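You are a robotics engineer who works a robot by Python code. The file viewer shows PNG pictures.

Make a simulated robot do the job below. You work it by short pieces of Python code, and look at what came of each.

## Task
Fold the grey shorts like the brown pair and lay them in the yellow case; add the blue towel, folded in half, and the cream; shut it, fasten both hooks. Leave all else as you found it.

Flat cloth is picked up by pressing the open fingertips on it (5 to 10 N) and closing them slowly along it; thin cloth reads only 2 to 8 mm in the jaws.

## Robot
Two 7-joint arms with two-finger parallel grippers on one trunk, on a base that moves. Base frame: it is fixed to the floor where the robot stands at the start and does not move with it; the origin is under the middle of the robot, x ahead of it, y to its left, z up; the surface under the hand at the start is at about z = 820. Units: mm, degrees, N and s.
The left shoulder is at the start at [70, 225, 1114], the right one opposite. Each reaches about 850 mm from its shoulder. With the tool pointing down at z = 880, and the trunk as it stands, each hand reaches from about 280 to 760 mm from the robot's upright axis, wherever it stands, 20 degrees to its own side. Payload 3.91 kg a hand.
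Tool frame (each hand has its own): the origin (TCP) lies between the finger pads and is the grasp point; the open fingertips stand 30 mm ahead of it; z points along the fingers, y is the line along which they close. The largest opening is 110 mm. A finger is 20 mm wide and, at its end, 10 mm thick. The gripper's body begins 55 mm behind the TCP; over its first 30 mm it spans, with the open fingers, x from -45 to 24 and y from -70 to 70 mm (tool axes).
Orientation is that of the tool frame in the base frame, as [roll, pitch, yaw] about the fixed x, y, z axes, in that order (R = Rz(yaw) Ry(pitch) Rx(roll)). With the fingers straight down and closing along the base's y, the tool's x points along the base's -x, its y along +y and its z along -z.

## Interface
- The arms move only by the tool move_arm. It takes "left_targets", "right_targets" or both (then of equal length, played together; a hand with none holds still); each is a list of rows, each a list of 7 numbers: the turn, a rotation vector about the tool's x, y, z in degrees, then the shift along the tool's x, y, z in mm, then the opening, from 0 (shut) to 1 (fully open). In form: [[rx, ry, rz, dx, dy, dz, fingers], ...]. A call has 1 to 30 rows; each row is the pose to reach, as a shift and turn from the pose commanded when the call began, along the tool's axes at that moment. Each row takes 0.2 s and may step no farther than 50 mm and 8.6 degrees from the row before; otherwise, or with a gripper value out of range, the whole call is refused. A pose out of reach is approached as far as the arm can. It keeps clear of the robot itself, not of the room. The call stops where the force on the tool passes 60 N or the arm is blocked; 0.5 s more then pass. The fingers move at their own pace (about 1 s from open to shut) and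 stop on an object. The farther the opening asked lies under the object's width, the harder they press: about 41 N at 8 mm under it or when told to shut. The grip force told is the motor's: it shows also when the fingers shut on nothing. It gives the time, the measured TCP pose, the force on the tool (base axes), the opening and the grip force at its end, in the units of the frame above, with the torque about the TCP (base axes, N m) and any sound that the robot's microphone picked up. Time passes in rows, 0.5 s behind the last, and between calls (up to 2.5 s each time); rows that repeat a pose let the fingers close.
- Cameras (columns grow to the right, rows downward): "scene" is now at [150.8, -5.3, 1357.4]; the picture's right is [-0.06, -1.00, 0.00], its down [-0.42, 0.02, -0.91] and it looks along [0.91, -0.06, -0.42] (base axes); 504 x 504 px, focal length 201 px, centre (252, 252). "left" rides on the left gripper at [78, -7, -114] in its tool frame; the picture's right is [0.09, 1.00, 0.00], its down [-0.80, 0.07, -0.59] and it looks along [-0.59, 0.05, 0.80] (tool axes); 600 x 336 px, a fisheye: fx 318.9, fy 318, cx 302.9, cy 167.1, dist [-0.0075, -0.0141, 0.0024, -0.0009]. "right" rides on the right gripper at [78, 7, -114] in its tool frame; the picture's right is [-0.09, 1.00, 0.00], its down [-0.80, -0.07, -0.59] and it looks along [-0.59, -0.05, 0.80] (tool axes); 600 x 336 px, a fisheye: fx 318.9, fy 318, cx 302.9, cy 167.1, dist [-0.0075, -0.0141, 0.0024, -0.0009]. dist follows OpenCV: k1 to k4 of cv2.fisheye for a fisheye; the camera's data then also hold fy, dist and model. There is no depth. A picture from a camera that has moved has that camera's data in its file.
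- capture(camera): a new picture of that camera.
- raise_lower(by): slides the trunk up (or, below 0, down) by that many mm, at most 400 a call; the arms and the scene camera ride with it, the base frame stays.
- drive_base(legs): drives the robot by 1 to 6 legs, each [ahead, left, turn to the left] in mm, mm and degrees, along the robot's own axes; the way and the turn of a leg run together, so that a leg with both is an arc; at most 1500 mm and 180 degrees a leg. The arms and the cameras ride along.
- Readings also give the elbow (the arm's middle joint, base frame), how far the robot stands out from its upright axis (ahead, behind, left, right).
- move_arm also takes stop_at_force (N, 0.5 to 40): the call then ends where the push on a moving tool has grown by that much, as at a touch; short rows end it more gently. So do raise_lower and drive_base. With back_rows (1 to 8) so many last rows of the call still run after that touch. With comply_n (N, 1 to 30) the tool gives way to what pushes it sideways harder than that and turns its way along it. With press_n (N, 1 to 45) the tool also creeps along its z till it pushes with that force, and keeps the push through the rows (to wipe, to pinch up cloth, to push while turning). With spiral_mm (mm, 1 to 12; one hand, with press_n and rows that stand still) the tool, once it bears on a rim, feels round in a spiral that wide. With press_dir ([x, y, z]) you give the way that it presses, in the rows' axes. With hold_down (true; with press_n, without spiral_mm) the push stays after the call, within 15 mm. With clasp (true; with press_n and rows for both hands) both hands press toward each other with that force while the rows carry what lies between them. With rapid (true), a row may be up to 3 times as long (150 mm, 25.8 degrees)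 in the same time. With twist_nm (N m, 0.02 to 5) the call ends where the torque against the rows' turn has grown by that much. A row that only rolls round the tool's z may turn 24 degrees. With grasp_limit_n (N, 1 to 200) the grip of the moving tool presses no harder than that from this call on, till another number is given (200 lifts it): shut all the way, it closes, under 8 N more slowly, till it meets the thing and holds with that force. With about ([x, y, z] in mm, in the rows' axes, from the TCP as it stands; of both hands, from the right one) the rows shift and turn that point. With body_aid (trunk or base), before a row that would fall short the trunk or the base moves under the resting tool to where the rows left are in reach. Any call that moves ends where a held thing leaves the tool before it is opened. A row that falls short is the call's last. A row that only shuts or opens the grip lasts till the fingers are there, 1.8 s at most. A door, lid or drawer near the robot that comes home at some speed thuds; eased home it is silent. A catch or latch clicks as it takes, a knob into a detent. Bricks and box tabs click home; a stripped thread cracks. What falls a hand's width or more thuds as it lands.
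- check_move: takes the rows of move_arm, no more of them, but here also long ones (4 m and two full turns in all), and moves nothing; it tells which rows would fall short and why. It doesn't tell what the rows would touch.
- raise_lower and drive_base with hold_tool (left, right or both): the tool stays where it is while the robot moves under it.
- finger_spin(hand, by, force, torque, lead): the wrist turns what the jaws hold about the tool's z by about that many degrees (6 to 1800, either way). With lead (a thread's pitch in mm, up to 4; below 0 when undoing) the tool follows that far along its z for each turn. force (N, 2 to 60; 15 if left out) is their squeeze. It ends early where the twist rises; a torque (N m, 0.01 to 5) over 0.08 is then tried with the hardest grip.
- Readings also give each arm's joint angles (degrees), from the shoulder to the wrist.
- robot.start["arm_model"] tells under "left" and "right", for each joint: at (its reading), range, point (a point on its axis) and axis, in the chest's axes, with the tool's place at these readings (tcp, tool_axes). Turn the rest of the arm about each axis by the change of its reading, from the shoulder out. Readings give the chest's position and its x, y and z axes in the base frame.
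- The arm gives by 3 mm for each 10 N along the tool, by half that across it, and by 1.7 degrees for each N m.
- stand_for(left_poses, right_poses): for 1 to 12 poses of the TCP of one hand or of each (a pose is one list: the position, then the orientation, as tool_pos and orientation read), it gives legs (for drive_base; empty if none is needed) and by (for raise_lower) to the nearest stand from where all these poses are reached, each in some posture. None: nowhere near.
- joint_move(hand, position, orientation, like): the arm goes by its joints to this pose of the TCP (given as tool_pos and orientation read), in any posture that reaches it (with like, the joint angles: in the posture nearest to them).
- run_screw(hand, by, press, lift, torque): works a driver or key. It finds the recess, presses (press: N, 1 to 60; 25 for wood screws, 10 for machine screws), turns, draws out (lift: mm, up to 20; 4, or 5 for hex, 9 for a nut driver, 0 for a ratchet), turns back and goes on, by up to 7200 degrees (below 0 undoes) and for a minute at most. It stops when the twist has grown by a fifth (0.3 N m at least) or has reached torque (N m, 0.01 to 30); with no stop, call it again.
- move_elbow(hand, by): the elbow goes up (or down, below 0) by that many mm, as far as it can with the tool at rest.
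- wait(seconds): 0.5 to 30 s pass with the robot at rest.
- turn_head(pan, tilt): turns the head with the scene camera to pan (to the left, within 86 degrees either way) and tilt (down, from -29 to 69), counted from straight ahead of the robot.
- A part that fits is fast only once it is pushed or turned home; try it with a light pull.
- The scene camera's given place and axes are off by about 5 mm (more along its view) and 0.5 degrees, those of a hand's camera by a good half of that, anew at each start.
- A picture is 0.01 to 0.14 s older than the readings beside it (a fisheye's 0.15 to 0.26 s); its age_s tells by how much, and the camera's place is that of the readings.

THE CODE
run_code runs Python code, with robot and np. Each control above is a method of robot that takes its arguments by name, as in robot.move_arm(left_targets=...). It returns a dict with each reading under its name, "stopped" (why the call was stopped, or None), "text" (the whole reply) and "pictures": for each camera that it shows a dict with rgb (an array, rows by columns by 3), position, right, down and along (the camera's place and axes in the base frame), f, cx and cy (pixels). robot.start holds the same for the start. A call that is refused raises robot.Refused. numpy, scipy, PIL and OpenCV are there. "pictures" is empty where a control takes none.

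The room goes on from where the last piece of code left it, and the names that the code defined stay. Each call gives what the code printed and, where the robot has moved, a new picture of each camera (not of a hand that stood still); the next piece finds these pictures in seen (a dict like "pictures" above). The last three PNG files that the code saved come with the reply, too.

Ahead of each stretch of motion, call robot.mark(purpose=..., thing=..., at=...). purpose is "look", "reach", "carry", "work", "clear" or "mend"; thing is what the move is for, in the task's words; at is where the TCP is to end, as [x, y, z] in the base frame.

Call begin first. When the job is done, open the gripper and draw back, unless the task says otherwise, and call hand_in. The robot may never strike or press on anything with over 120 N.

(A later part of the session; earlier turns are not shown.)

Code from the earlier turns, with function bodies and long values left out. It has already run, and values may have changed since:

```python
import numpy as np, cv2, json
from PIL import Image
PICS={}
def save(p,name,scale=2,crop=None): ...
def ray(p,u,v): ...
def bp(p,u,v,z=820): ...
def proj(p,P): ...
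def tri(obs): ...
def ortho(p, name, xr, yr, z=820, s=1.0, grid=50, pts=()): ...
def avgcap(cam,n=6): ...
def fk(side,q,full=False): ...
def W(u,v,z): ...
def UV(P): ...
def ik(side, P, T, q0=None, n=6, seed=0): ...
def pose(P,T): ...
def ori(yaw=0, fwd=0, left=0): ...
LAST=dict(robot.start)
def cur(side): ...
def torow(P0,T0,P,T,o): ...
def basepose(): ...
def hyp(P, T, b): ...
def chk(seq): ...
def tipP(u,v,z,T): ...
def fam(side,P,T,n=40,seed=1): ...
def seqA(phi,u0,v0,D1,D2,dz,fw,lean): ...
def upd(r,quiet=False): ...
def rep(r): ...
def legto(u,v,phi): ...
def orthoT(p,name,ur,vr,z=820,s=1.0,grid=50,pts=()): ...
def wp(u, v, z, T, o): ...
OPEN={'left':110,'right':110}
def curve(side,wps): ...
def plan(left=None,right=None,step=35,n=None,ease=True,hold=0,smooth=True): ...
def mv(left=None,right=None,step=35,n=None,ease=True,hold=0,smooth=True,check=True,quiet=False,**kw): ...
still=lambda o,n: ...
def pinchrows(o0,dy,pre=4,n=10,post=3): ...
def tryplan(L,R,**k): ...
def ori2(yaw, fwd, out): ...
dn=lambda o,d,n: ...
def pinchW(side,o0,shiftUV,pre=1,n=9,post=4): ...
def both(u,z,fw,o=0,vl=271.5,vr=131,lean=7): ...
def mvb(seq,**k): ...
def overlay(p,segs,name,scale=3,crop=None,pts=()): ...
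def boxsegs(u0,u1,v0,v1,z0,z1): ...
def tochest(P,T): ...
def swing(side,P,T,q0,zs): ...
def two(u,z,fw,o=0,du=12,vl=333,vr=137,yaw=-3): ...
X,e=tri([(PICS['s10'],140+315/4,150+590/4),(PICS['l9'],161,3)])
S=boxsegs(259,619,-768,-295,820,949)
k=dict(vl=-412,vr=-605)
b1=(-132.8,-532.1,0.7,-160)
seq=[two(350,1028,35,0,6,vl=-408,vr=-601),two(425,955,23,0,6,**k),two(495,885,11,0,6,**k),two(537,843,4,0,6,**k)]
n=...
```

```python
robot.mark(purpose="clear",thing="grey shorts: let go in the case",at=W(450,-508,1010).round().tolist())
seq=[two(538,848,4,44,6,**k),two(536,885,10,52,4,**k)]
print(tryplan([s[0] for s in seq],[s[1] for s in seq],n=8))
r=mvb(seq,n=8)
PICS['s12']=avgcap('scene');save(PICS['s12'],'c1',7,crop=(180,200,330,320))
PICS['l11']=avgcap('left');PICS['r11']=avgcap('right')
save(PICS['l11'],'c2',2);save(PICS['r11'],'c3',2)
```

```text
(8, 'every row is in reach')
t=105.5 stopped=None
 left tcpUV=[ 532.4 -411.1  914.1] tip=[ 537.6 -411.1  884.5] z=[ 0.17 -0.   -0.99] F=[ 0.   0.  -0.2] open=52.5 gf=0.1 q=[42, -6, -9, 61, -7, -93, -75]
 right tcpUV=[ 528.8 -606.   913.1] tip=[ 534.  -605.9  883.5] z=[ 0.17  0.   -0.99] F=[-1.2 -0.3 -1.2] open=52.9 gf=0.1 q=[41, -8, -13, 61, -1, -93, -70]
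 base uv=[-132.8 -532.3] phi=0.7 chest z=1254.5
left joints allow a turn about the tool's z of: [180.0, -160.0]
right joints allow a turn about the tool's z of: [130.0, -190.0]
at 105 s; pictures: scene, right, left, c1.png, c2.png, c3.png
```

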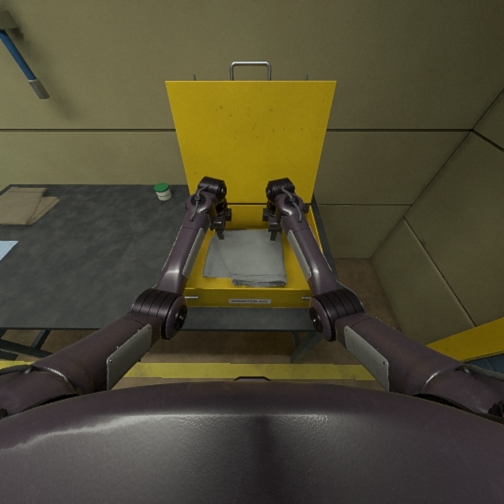

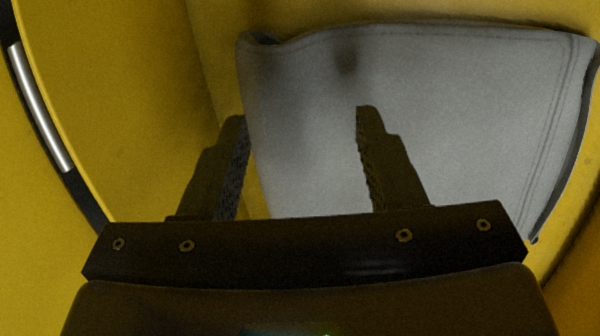

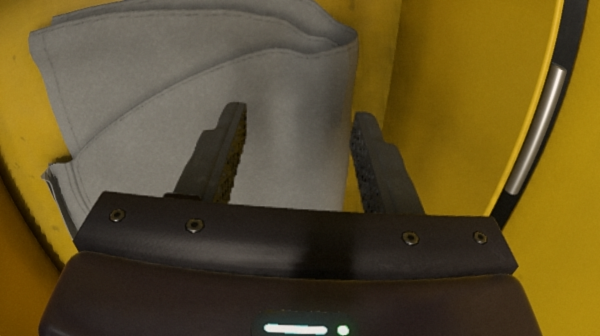

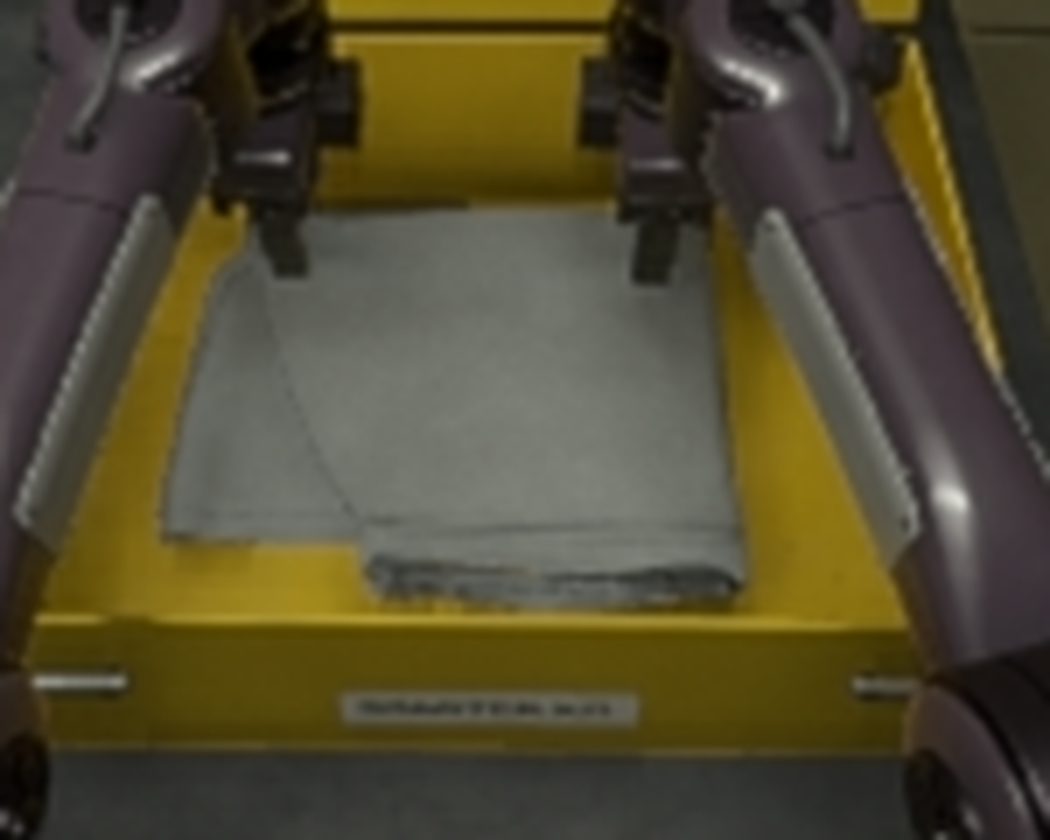

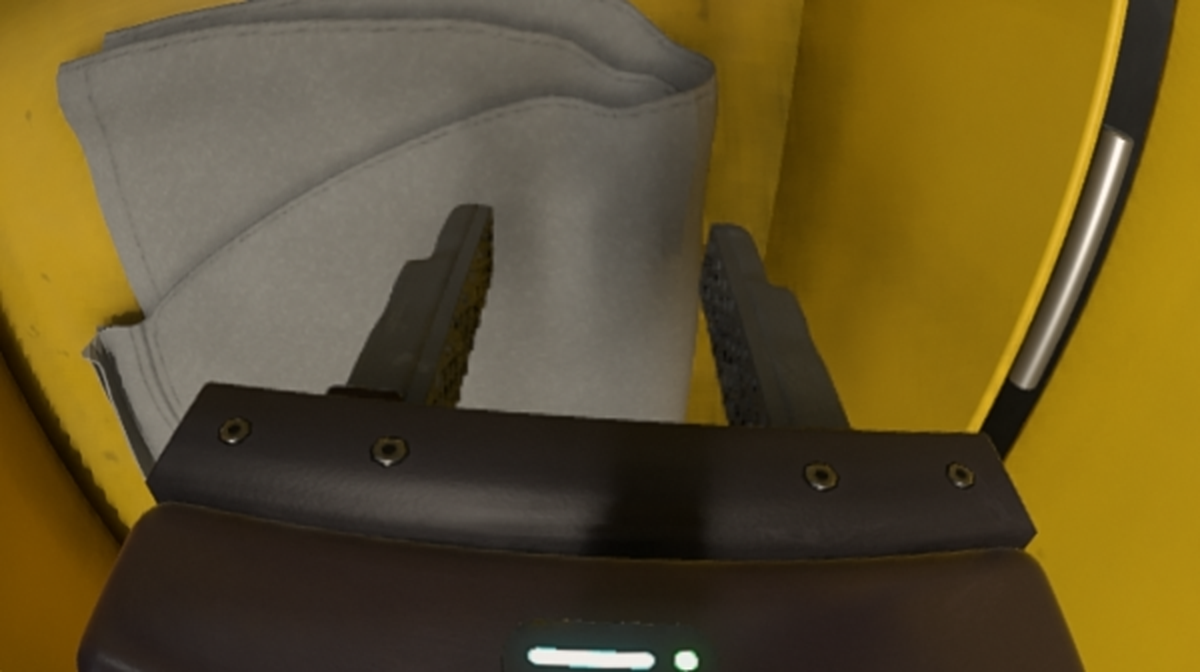

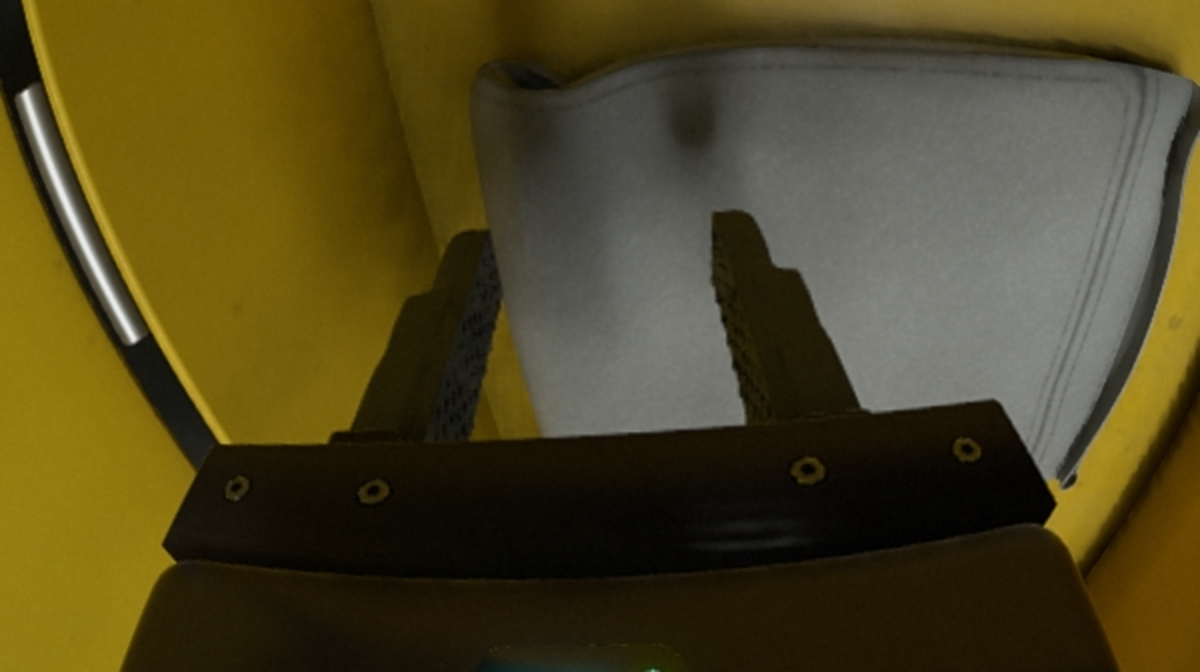

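```python
X,e=tri([(PICS['s10'],160,215),(PICS['s1'],176.5,173)]);print('teal far corner',UV(X).round(),e)
print('teal near corner',UV(bp(PICS['s10'],77,329,X[2])).round())
robot.mark(purpose="clear",thing="grey shorts: let go in the case",at=W(440,-508,1020).round().tolist())
seq=[two(440,992,24,55,0,vl=-412,vr=-650,yaw=0)]
print(tryplan([s[0] for s in seq],[s[1] for s in seq]))
r=mvb(seq)
print(UV(LAST['left_elbow']).round(),UV(LAST['right_elbow']).round(),LAST['stands out'])
PICS['s12']=avgcap('scene');orthoT(PICS['s12'],'o1',(220,680),(-800,-260),z=835,s=2)
```

```text
teal far corner [953. 990. 808.] [1.1, 1.1]
teal near corner [207. 972. 808.]
(7, 'every row is in reach')
t=107.4 stopped=None
 left tcpUV=[ 427.6 -412.7 1019.7] tip=[ 439.8 -412.8  992.3] z=[ 0.41 -0.   -0.91] F=[-0.1  1.4  1.2] open=55.5 gf=0.0 q=[23, -1, -17, 107, -3, -106, -71]
 right tcpUV=[ 427.7 -649.1 1020.2] tip=[ 439.8 -649.2  992.7] z=[ 0.4  -0.   -0.92] F=[-0.5 -1.7 -1.4] open=55.9 gf=0.1 q=[23, 1, -16, 108, 0, -106, -73]
 base uv=[-132.8 -532.3] phi=0.7 chest z=1254.2
left joints allow a turn about the tool's z of: [70.0, -40.0]
right joints allow a turn about the tool's z of: [40.0, -90.0]
[  70. -312.  986.] [  72. -751.  985.] [610.0, 260.0, 280.0, 280.0]
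at 107 s; pictures: scene, right, left, o1.png
```

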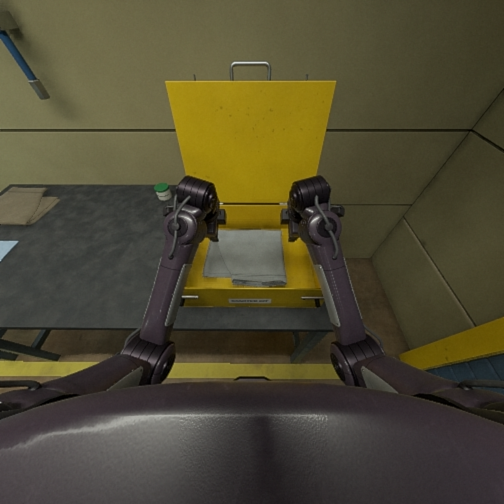

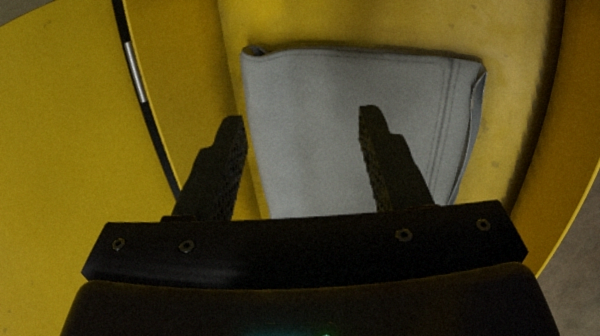

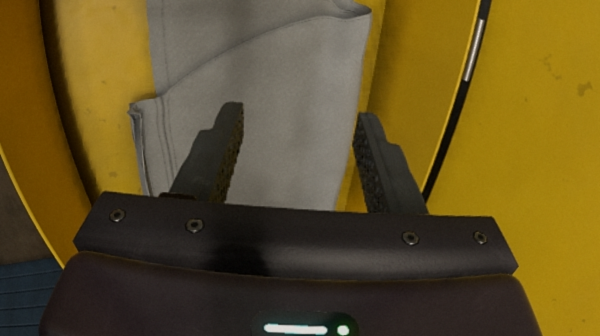

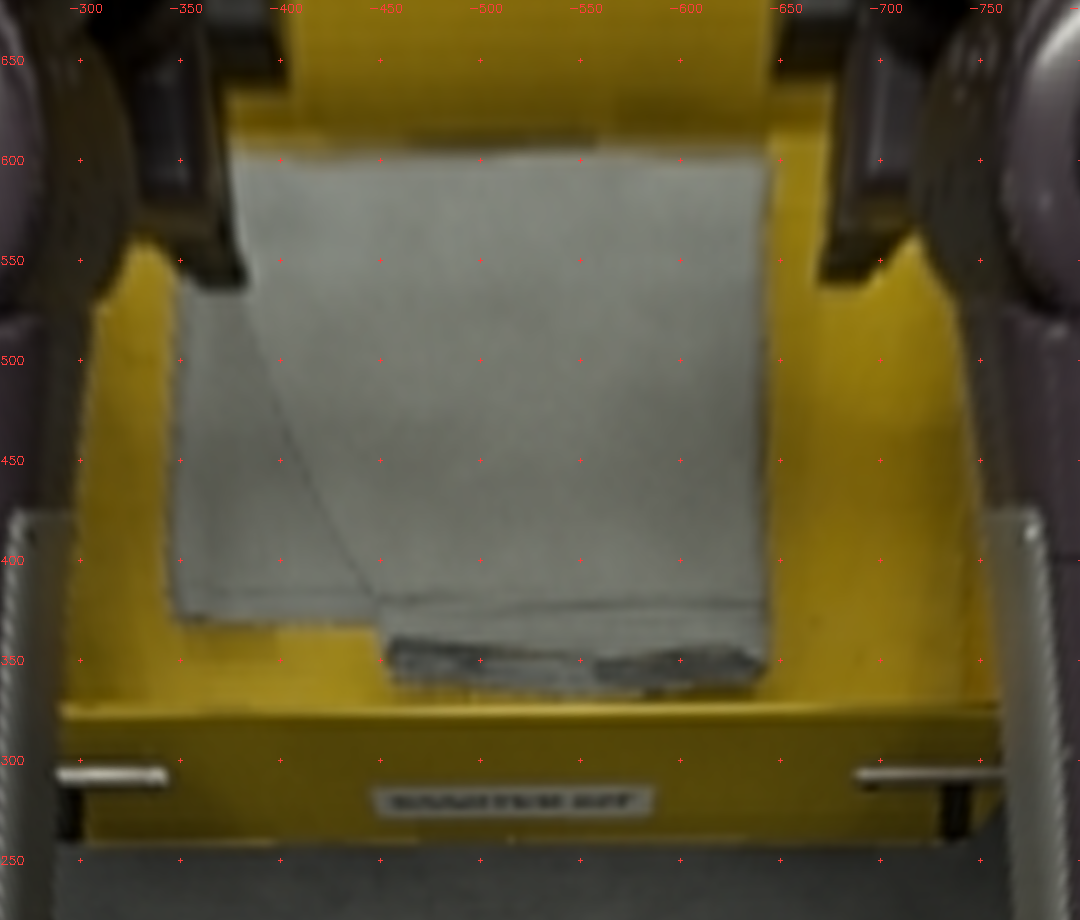

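```python
robot.mark(purpose="reach",thing="blue towel: middle of its side edges",at=W(390,600,852).round().tolist())
upd(robot.drive_base(legs=[legto(-170,600,0)]))
PICS['l12']=avgcap('left');PICS['r12']=avgcap('right');PICS['s13']=avgcap('scene')
orthoT(PICS['l12'],'o1',(180,600),(400,820),z=822,s=2.2,grid=20)
orthoT(PICS['r12'],'o2',(180,600),(400,820),z=822,s=2.2,grid=20)
orthoT(PICS['s13'],'o3',(180,960),(300,900),z=822,s=1.4,grid=50)
```

```text
t=113.6 stopped=None
 left tcpUV=[ 383.   742.5 1019.9] tip=[395.2 742.5 992.5] z=[ 0.41 -0.   -0.91] F=[-0.9 -0.6  0.3] open=55.5 gf=0.0 q=[23, -1, -17, 106, -3, -106, -71]
 right tcpUV=[ 383.9  506.  1019.9] tip=[396.  505.9 992.4] z=[ 0.4  -0.   -0.92] F=[-0.3 -1.8 -1.1] open=55.9 gf=0.0 q=[23, 1, -16, 108, 0, -106, -73]
 base uv=[-177.7  622.8] phi=0.5 chest z=1254.2
at 114 s; pictures: scene, right, left, o1.png, o2.png, o3.png
```

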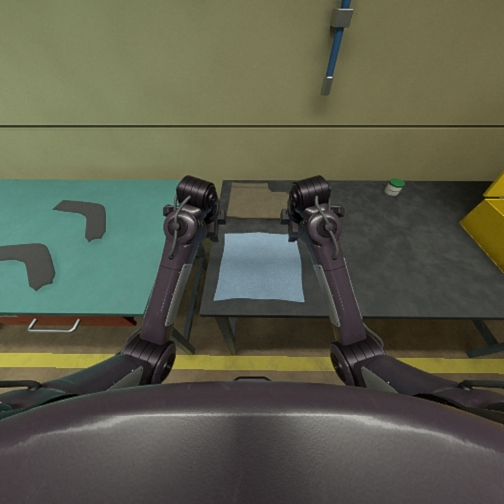

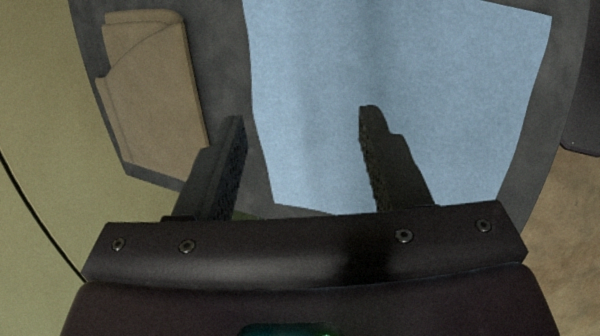

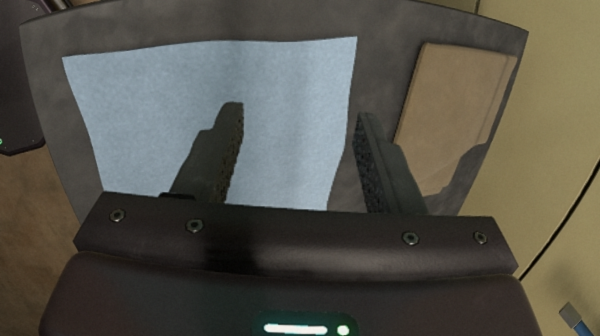

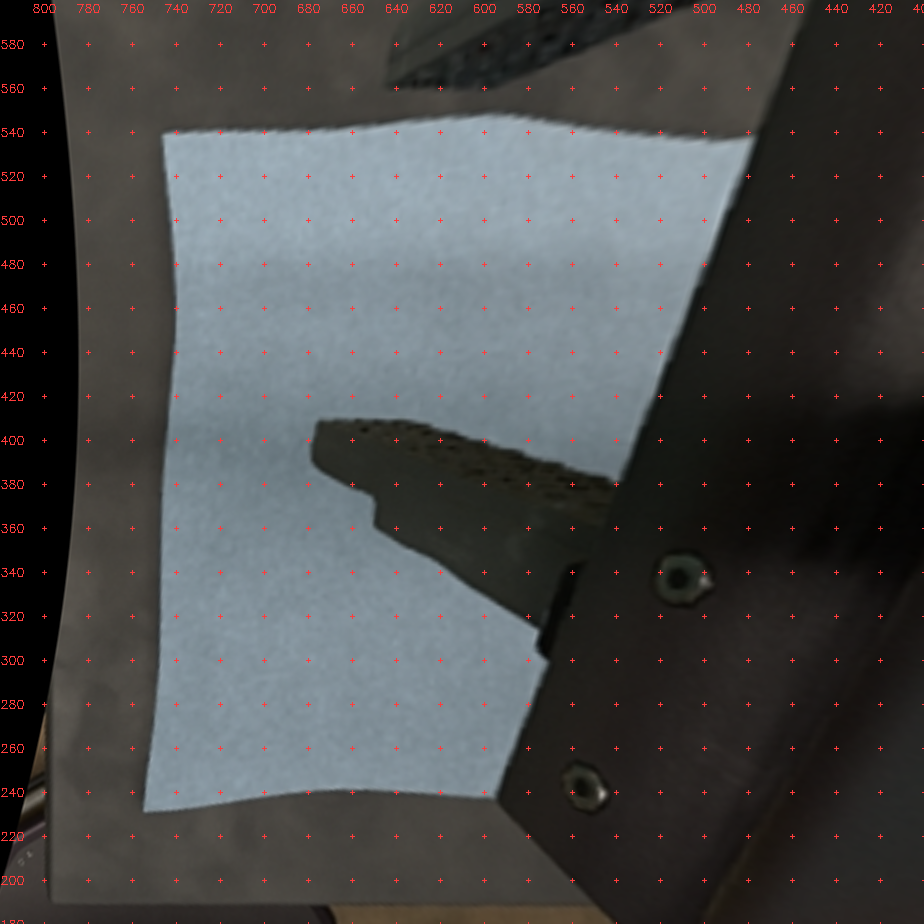

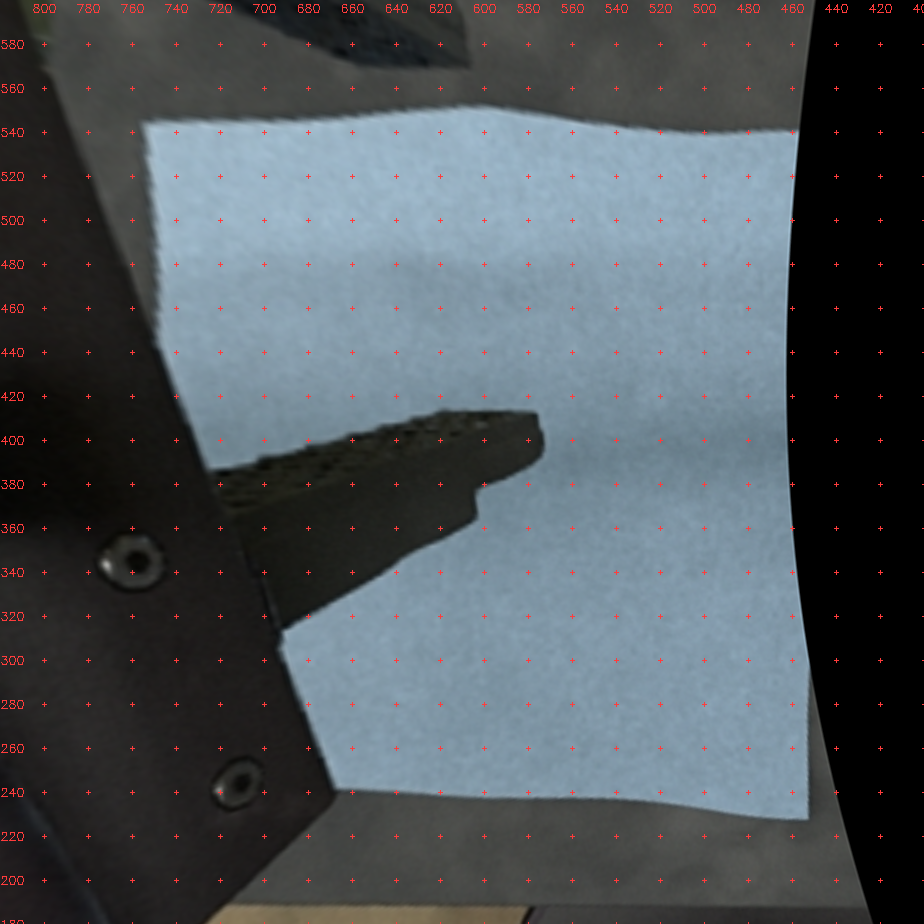

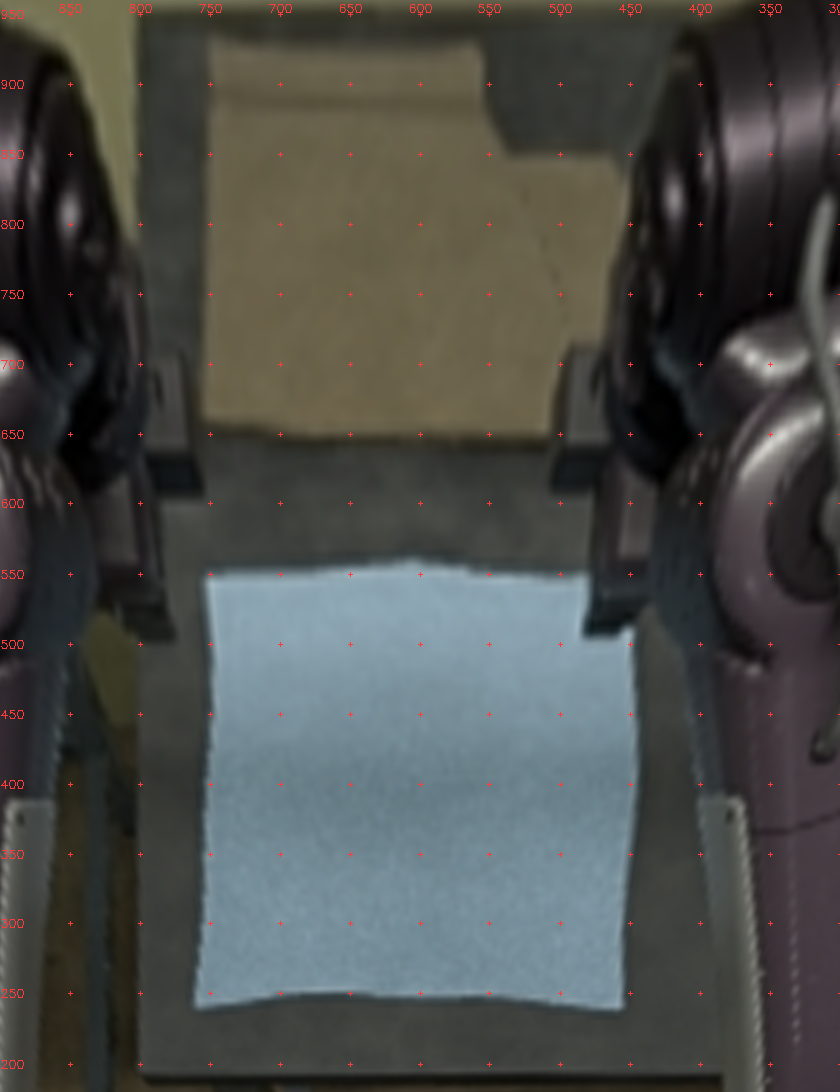

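```python
robot.mark(purpose="reach",thing="blue towel: middle of its side edges",at=W(386,594,852).round().tolist())
k=dict(vl=722,vr=467,yaw=0)
seq=[two(386,860,0,60,4,**k),two(386,828,0,60,4,**k)]
print(tryplan([s[0] for s in seq],[s[1] for s in seq],step=28))
r=mvb(seq,step=28)
r=upd(robot.move_arm(left_targets=dn(60,3,7),right_targets=dn(60,3,7),press_n=8))
```

```text
(8, 'every row is in reach')
t=115.7 stopped=None
 left tcpUV=[387.8 722.8 857.9] tip=[387.8 722.7 827.9] z=[ 0. -0. -1.] F=[-2.   0.7  1.5] open=58.5 gf=0.1 q=[26, -7, -13, 75, -4, -102, -73]
 right tcpUV=[384.  467.6 857.3] tip=[384.  467.7 827.3] z=[ 0.  0. -1.] F=[-0.5 -1.9 -1.5] open=58.8 gf=0.0 q=[22, -3, -6, 81, -2, -103, -81]
 base uv=[-177.7  622.9] phi=0.5 chest z=1254.2
left joints allow a turn about the tool's z of: [160.0, -50.0]
right joints allow a turn about the tool's z of: [60.0, -150.0]
t=117.2 stopped=None
 left tcpUV=[387.4 722.6 854. ] tip=[387.5 722.5 824. ] z=[ 0. -0. -1.] F=[-1.6 -2.3  7.7] open=58.5 gf=0.1 q=[26, -7, -13, 74, -4, -101, -73]
 right tcpUV=[384.  467.3 853.7] tip=[384.1 467.4 823.7] z=[ 0.  0. -1.] F=[-2.9 -1.6  7.9] open=58.8 gf=0.0 q=[22, -3, -6, 80, -2, -102, -81]
 base uv=[-177.7  622.9] phi=0.5 chest z=1254.2
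left joints allow a turn about the tool's z of: [160.0, -50.0]
right joints allow a turn about the tool's z of: [60.0, -150.0]
at 117 s; pictures: scene, right, left
```

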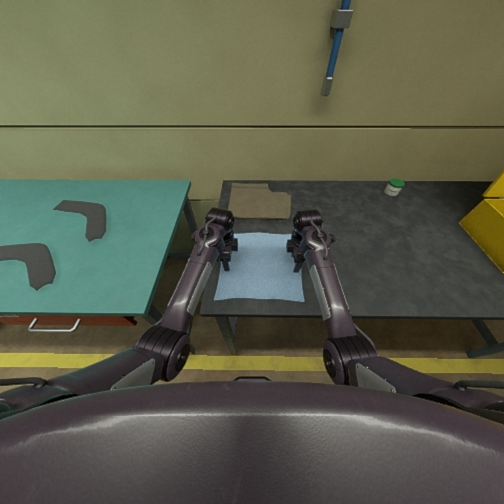

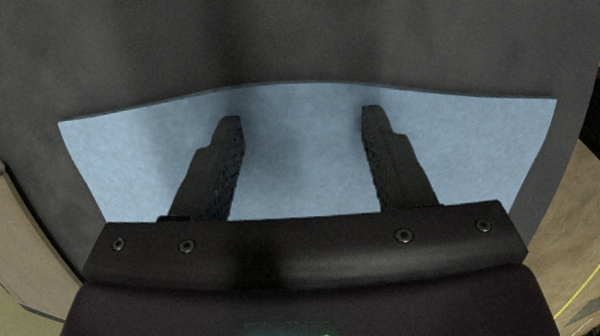

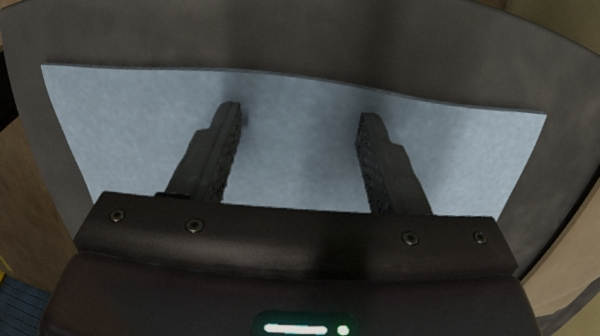

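```python
robot.mark(purpose="work",thing="blue towel: pinch up the midline",at=W(386,594,854).round().tolist())
r=upd(robot.move_arm(left_targets=pinchW('left',59,[0,0,0],pre=1,n=10,post=3),right_targets=pinchW('right',59,[0,0,0],pre=1,n=10,post=3),press_n=8))
OPEN.update(left=0,right=0)
PICS['s14']=avgcap('scene');orthoT(PICS['s14'],'o3',(180,660),(380,840),z=823,s=2,grid=50)
```

```text
t=127.8 stopped=None
 left tcpUV=[388.1 721.5 854.1] tip=[388.2 721.4 824.1] z=[ 0. -0. -1.] F=[-0.6 -1.9  8.1] open=7.8 gf=10.4 q=[26, -7, -13, 74, -4, -101, -73]
 right tcpUV=[384.6 468.2 853.8] tip=[384.8 468.4 823.8] z=[ 0.01  0.01 -1.  ] F=[-1.3  0.8  7.8] open=7.4 gf=8.0 q=[22, -3, -6, 80, -2, -102, -81]
 base uv=[-177.7  622.9] phi=0.5 chest z=1254.3
left joints allow a turn about the tool's z of: [160.0, -50.0]
right joints allow a turn about the tool's z of: [60.0, -150.0]
at 128 s; pictures: scene, right, left, o3.png
```

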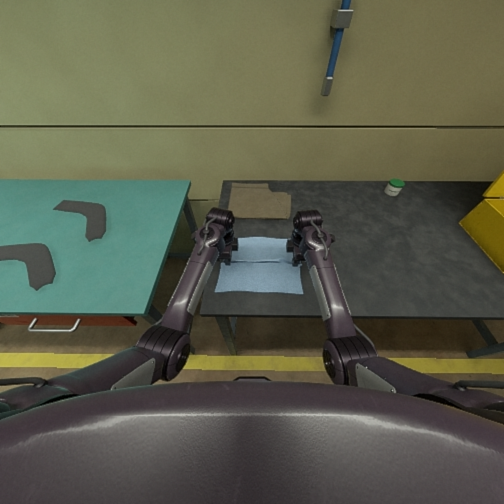

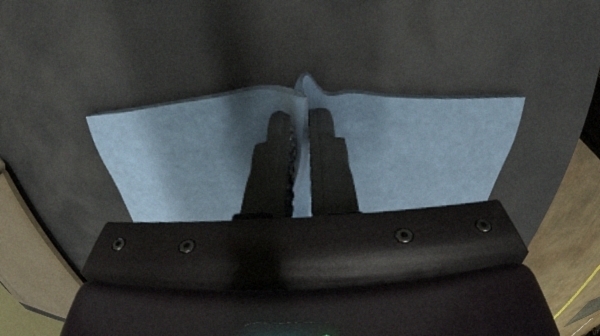

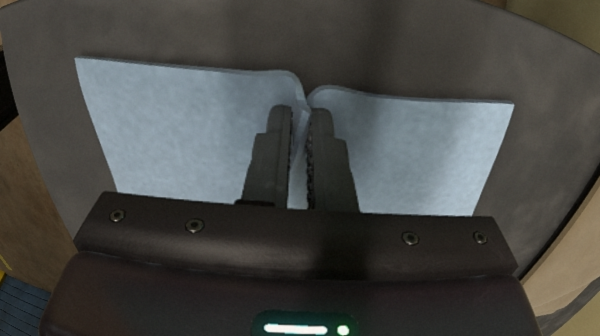

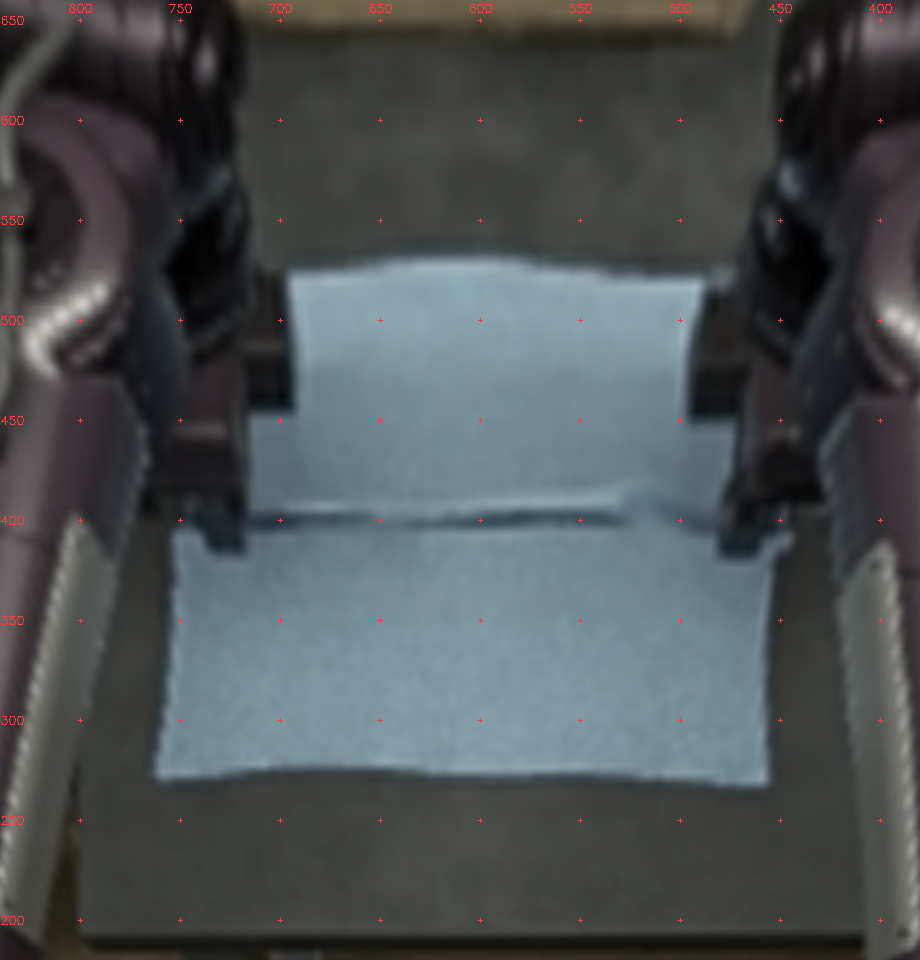

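```python
robot.mark(purpose="work",thing="blue towel: fold in half by lifting its midline",at=W(366,594,1138).round().tolist())
k=dict(vl=721.4,vr=468.4,yaw=0)
seq=[two(386.5,900,6,0,3,**k),two(388,990,21,0,2,**k),two(392,1115,42,0,0,**k)]
print(tryplan([s[0] for s in seq],[s[1] for s in seq],step=24))
r=mvb(seq,step=24)
PICS['s15']=avgcap('scene');save(PICS['s15'],'c1',5,crop=(150,150,360,340))
PICS['l13']=avgcap('left');PICS['r13']=avgcap('right')
save(PICS['l13'],'c2',2);save(PICS['r13'],'c3',2)
```

```text
(14, 'every row is in reach')
t=131.3 stopped=None
 left tcpUV=[ 372.6  721.1 1134.3] tip=[ 392.6  721.3 1111.9] z=[ 0.67  0.01 -0.75] F=[-0.8 -2.  -1. ] open=6.3 gf=5.5 q=[30, 3, -23, 118, -7, -106, -61]
 right tcpUV=[ 372.8  469.2 1132.1] tip=[ 392.7  469.  1109.7] z=[ 0.67 -0.01 -0.75] F=[-1.1 -1.3 -0.7] open=4.1 gf=41.1 q=[24, 4, -12, 123, -4, -106, -74]
 base uv=[-177.7  622.9] phi=0.5 chest z=1254.2
left joints allow a turn about the tool's z of: [110.0, -30.0]
right joints allow a turn about the tool's z of: [40.0, -100.0]
at 132 s; pictures: scene, right, left, c1.png, c2.png, c3.png
```

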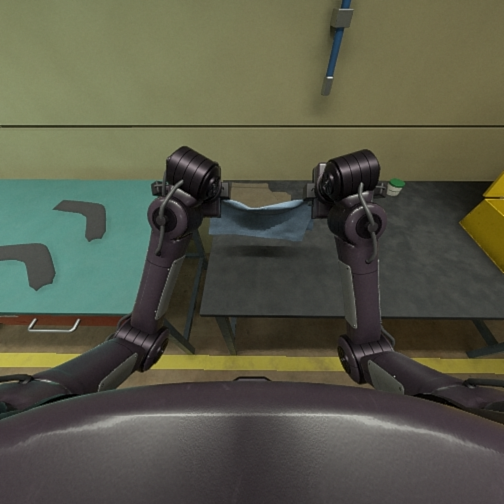

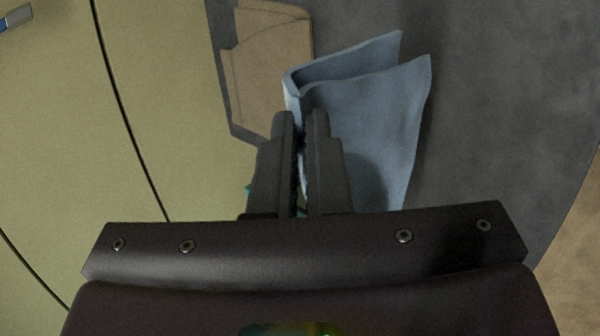

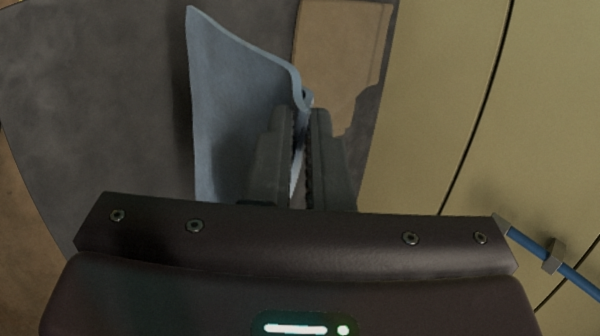

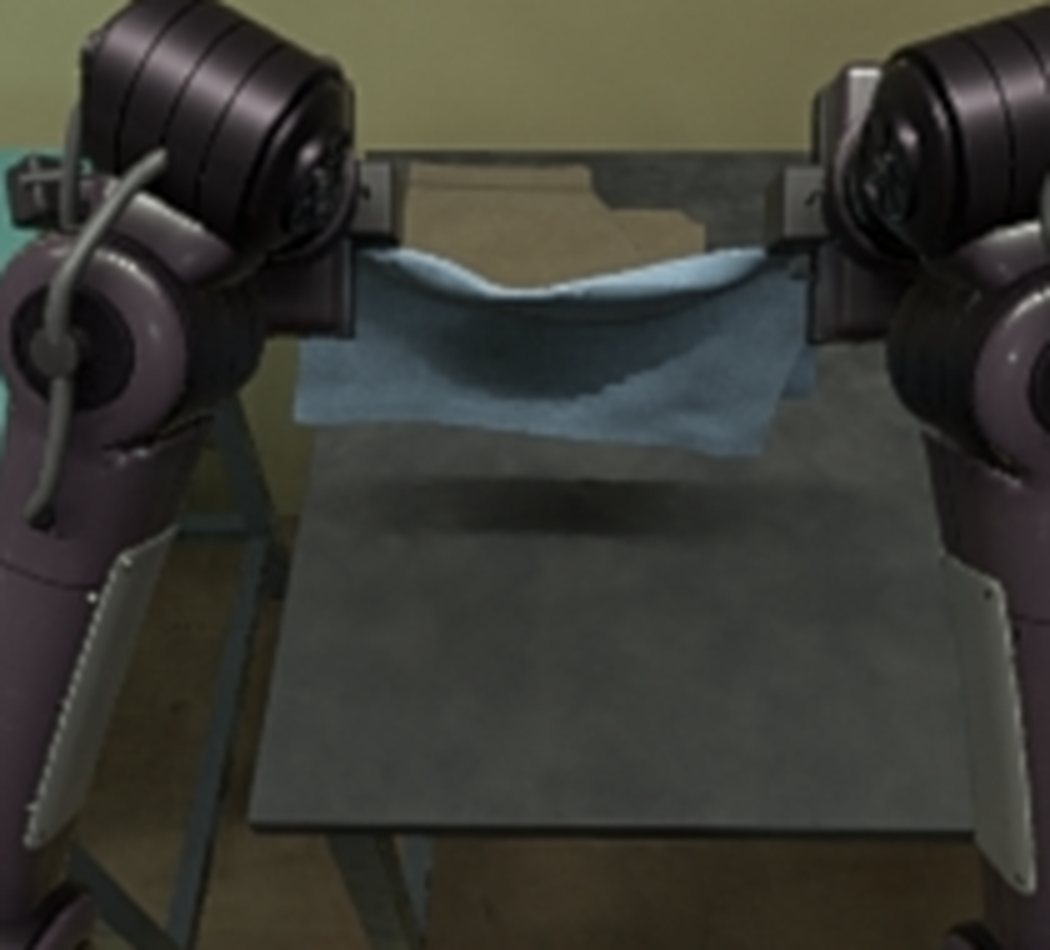

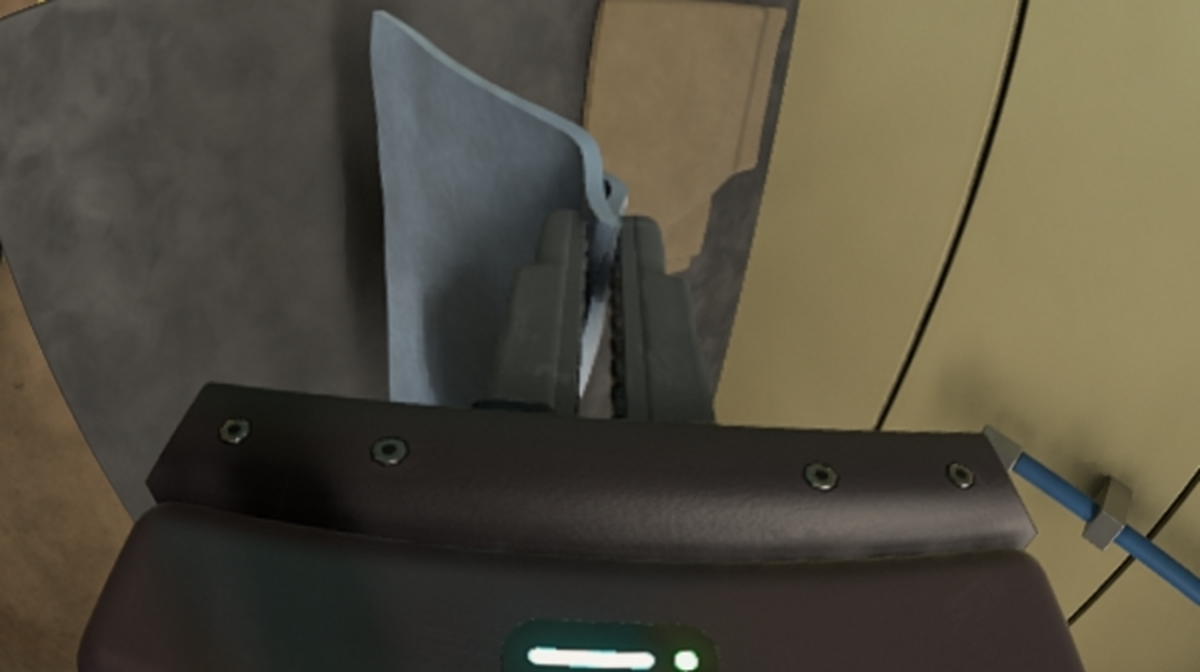

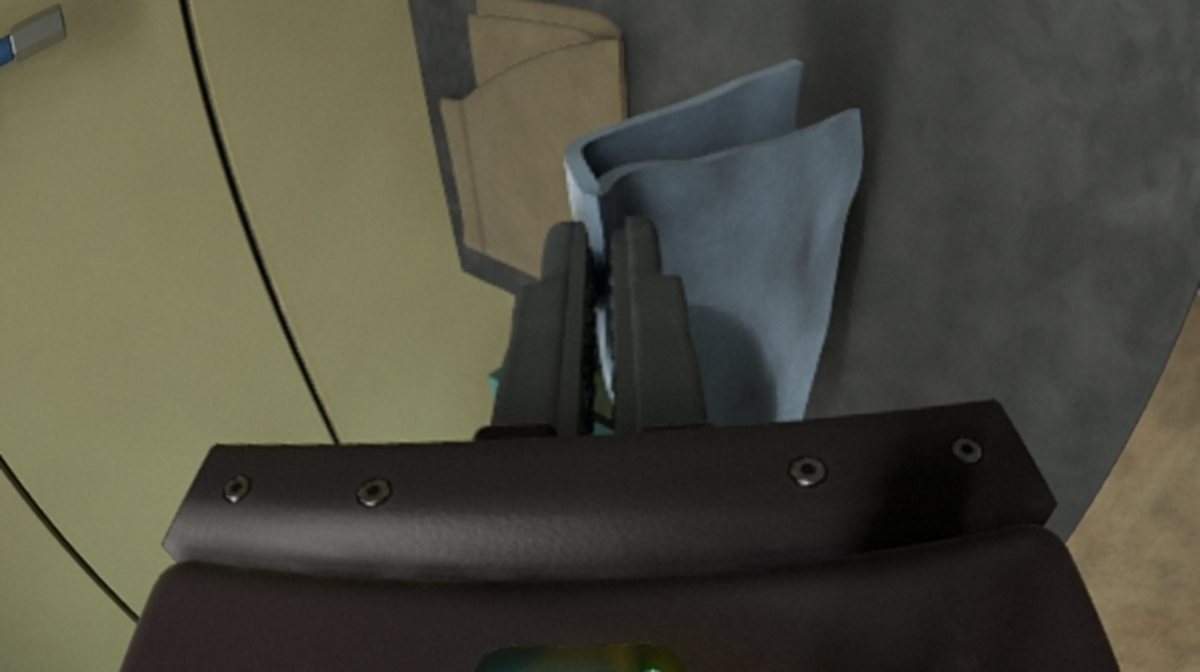

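```python
for nm,a,b in(('near right',(PICS['r13'],429,55),(760,455)),('far right',(PICS['r13'],400,31),(812,397)),('near left',(PICS['l13'],189,6),(297,418))):
    X,e=tri([a,(PICS['s15'],150+b[0]/5,150+b[1]/5)]);print(nm,UV(X).round(),e)
```

```text
near right [387. 468. 958.] [2.2, 2.2]
far right [ 396.  442. 1002.] [3.7, 3.7]
near left [387. 768. 991.] [1.3, 1.3]
at 132 s; pictures: none, as the robot has not moved
```

```python
robot.mark(purpose="carry",thing="folded blue towel into the yellow case",at=W(375,-495,1160).round().tolist())
seq=[two(395,1140,45,0,0,vl=725.5,vr=465,yaw=0)]
r=mvb(seq,n=3)
upd(robot.drive_base(legs=[legto(-172,-467,0)]))
PICS['s16']=avgcap('scene');save(PICS['s16'],'c1',5,crop=(130,130,380,340))
PICS['l14']=avgcap('left');PICS['r14']=avgcap('right')
Image.fromarray(np.vstack([overlay(PICS['l14'],S,None,2),overlay(PICS['r14'],S,None,2)])).save('c2.png')
```

```text
t=133.2 stopped=None
 left tcpUV=[ 373.   725.7 1160.7] tip=[ 394.3  725.7 1139.5] z=[ 0.71  0.   -0.71] F=[-0.2  0.7 -0.6] open=6.3 gf=5.6 q=[32, 3, -22, 120, -7, -106, -61]
 right tcpUV=[ 373.6  465.1 1161.7] tip=[ 394.8  465.1 1140.4] z=[ 0.71  0.   -0.71] F=[-0.8 -1.  -1.3] open=4.1 gf=40.7 q=[27, 3, -10, 124, -4, -106, -75]
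 base uv=[-177.7  622.9] phi=0.5 chest z=1254.2
left joints allow a turn about the tool's z of: [110.0, -30.0]
right joints allow a turn about the tool's z of: [40.0, -100.0]
t=139.2 stopped=None
 left tcpUV=[ 387.  -367.5 1160.7] tip=[ 408.3 -367.6 1139.6] z=[ 0.71 -0.   -0.7 ] F=[-0.8 -0.6 -0.9] open=6.3 gf=5.6 q=[32, 3, -22, 120, -7, -106, -61]
 right tcpUV=[ 387.4 -628.4 1161.6] tip=[ 408.6 -628.4 1140.3] z=[ 0.71 -0.   -0.71] F=[-0.1 -0.7 -0.4] open=4.1 gf=41.0 q=[27, 3, -10, 124, -4, -106, -75]
 base uv=[-163.4 -467.5] phi=0.4 chest z=1254.2
at 139 s; pictures: scene, right, left, c1.png, c2.png
```

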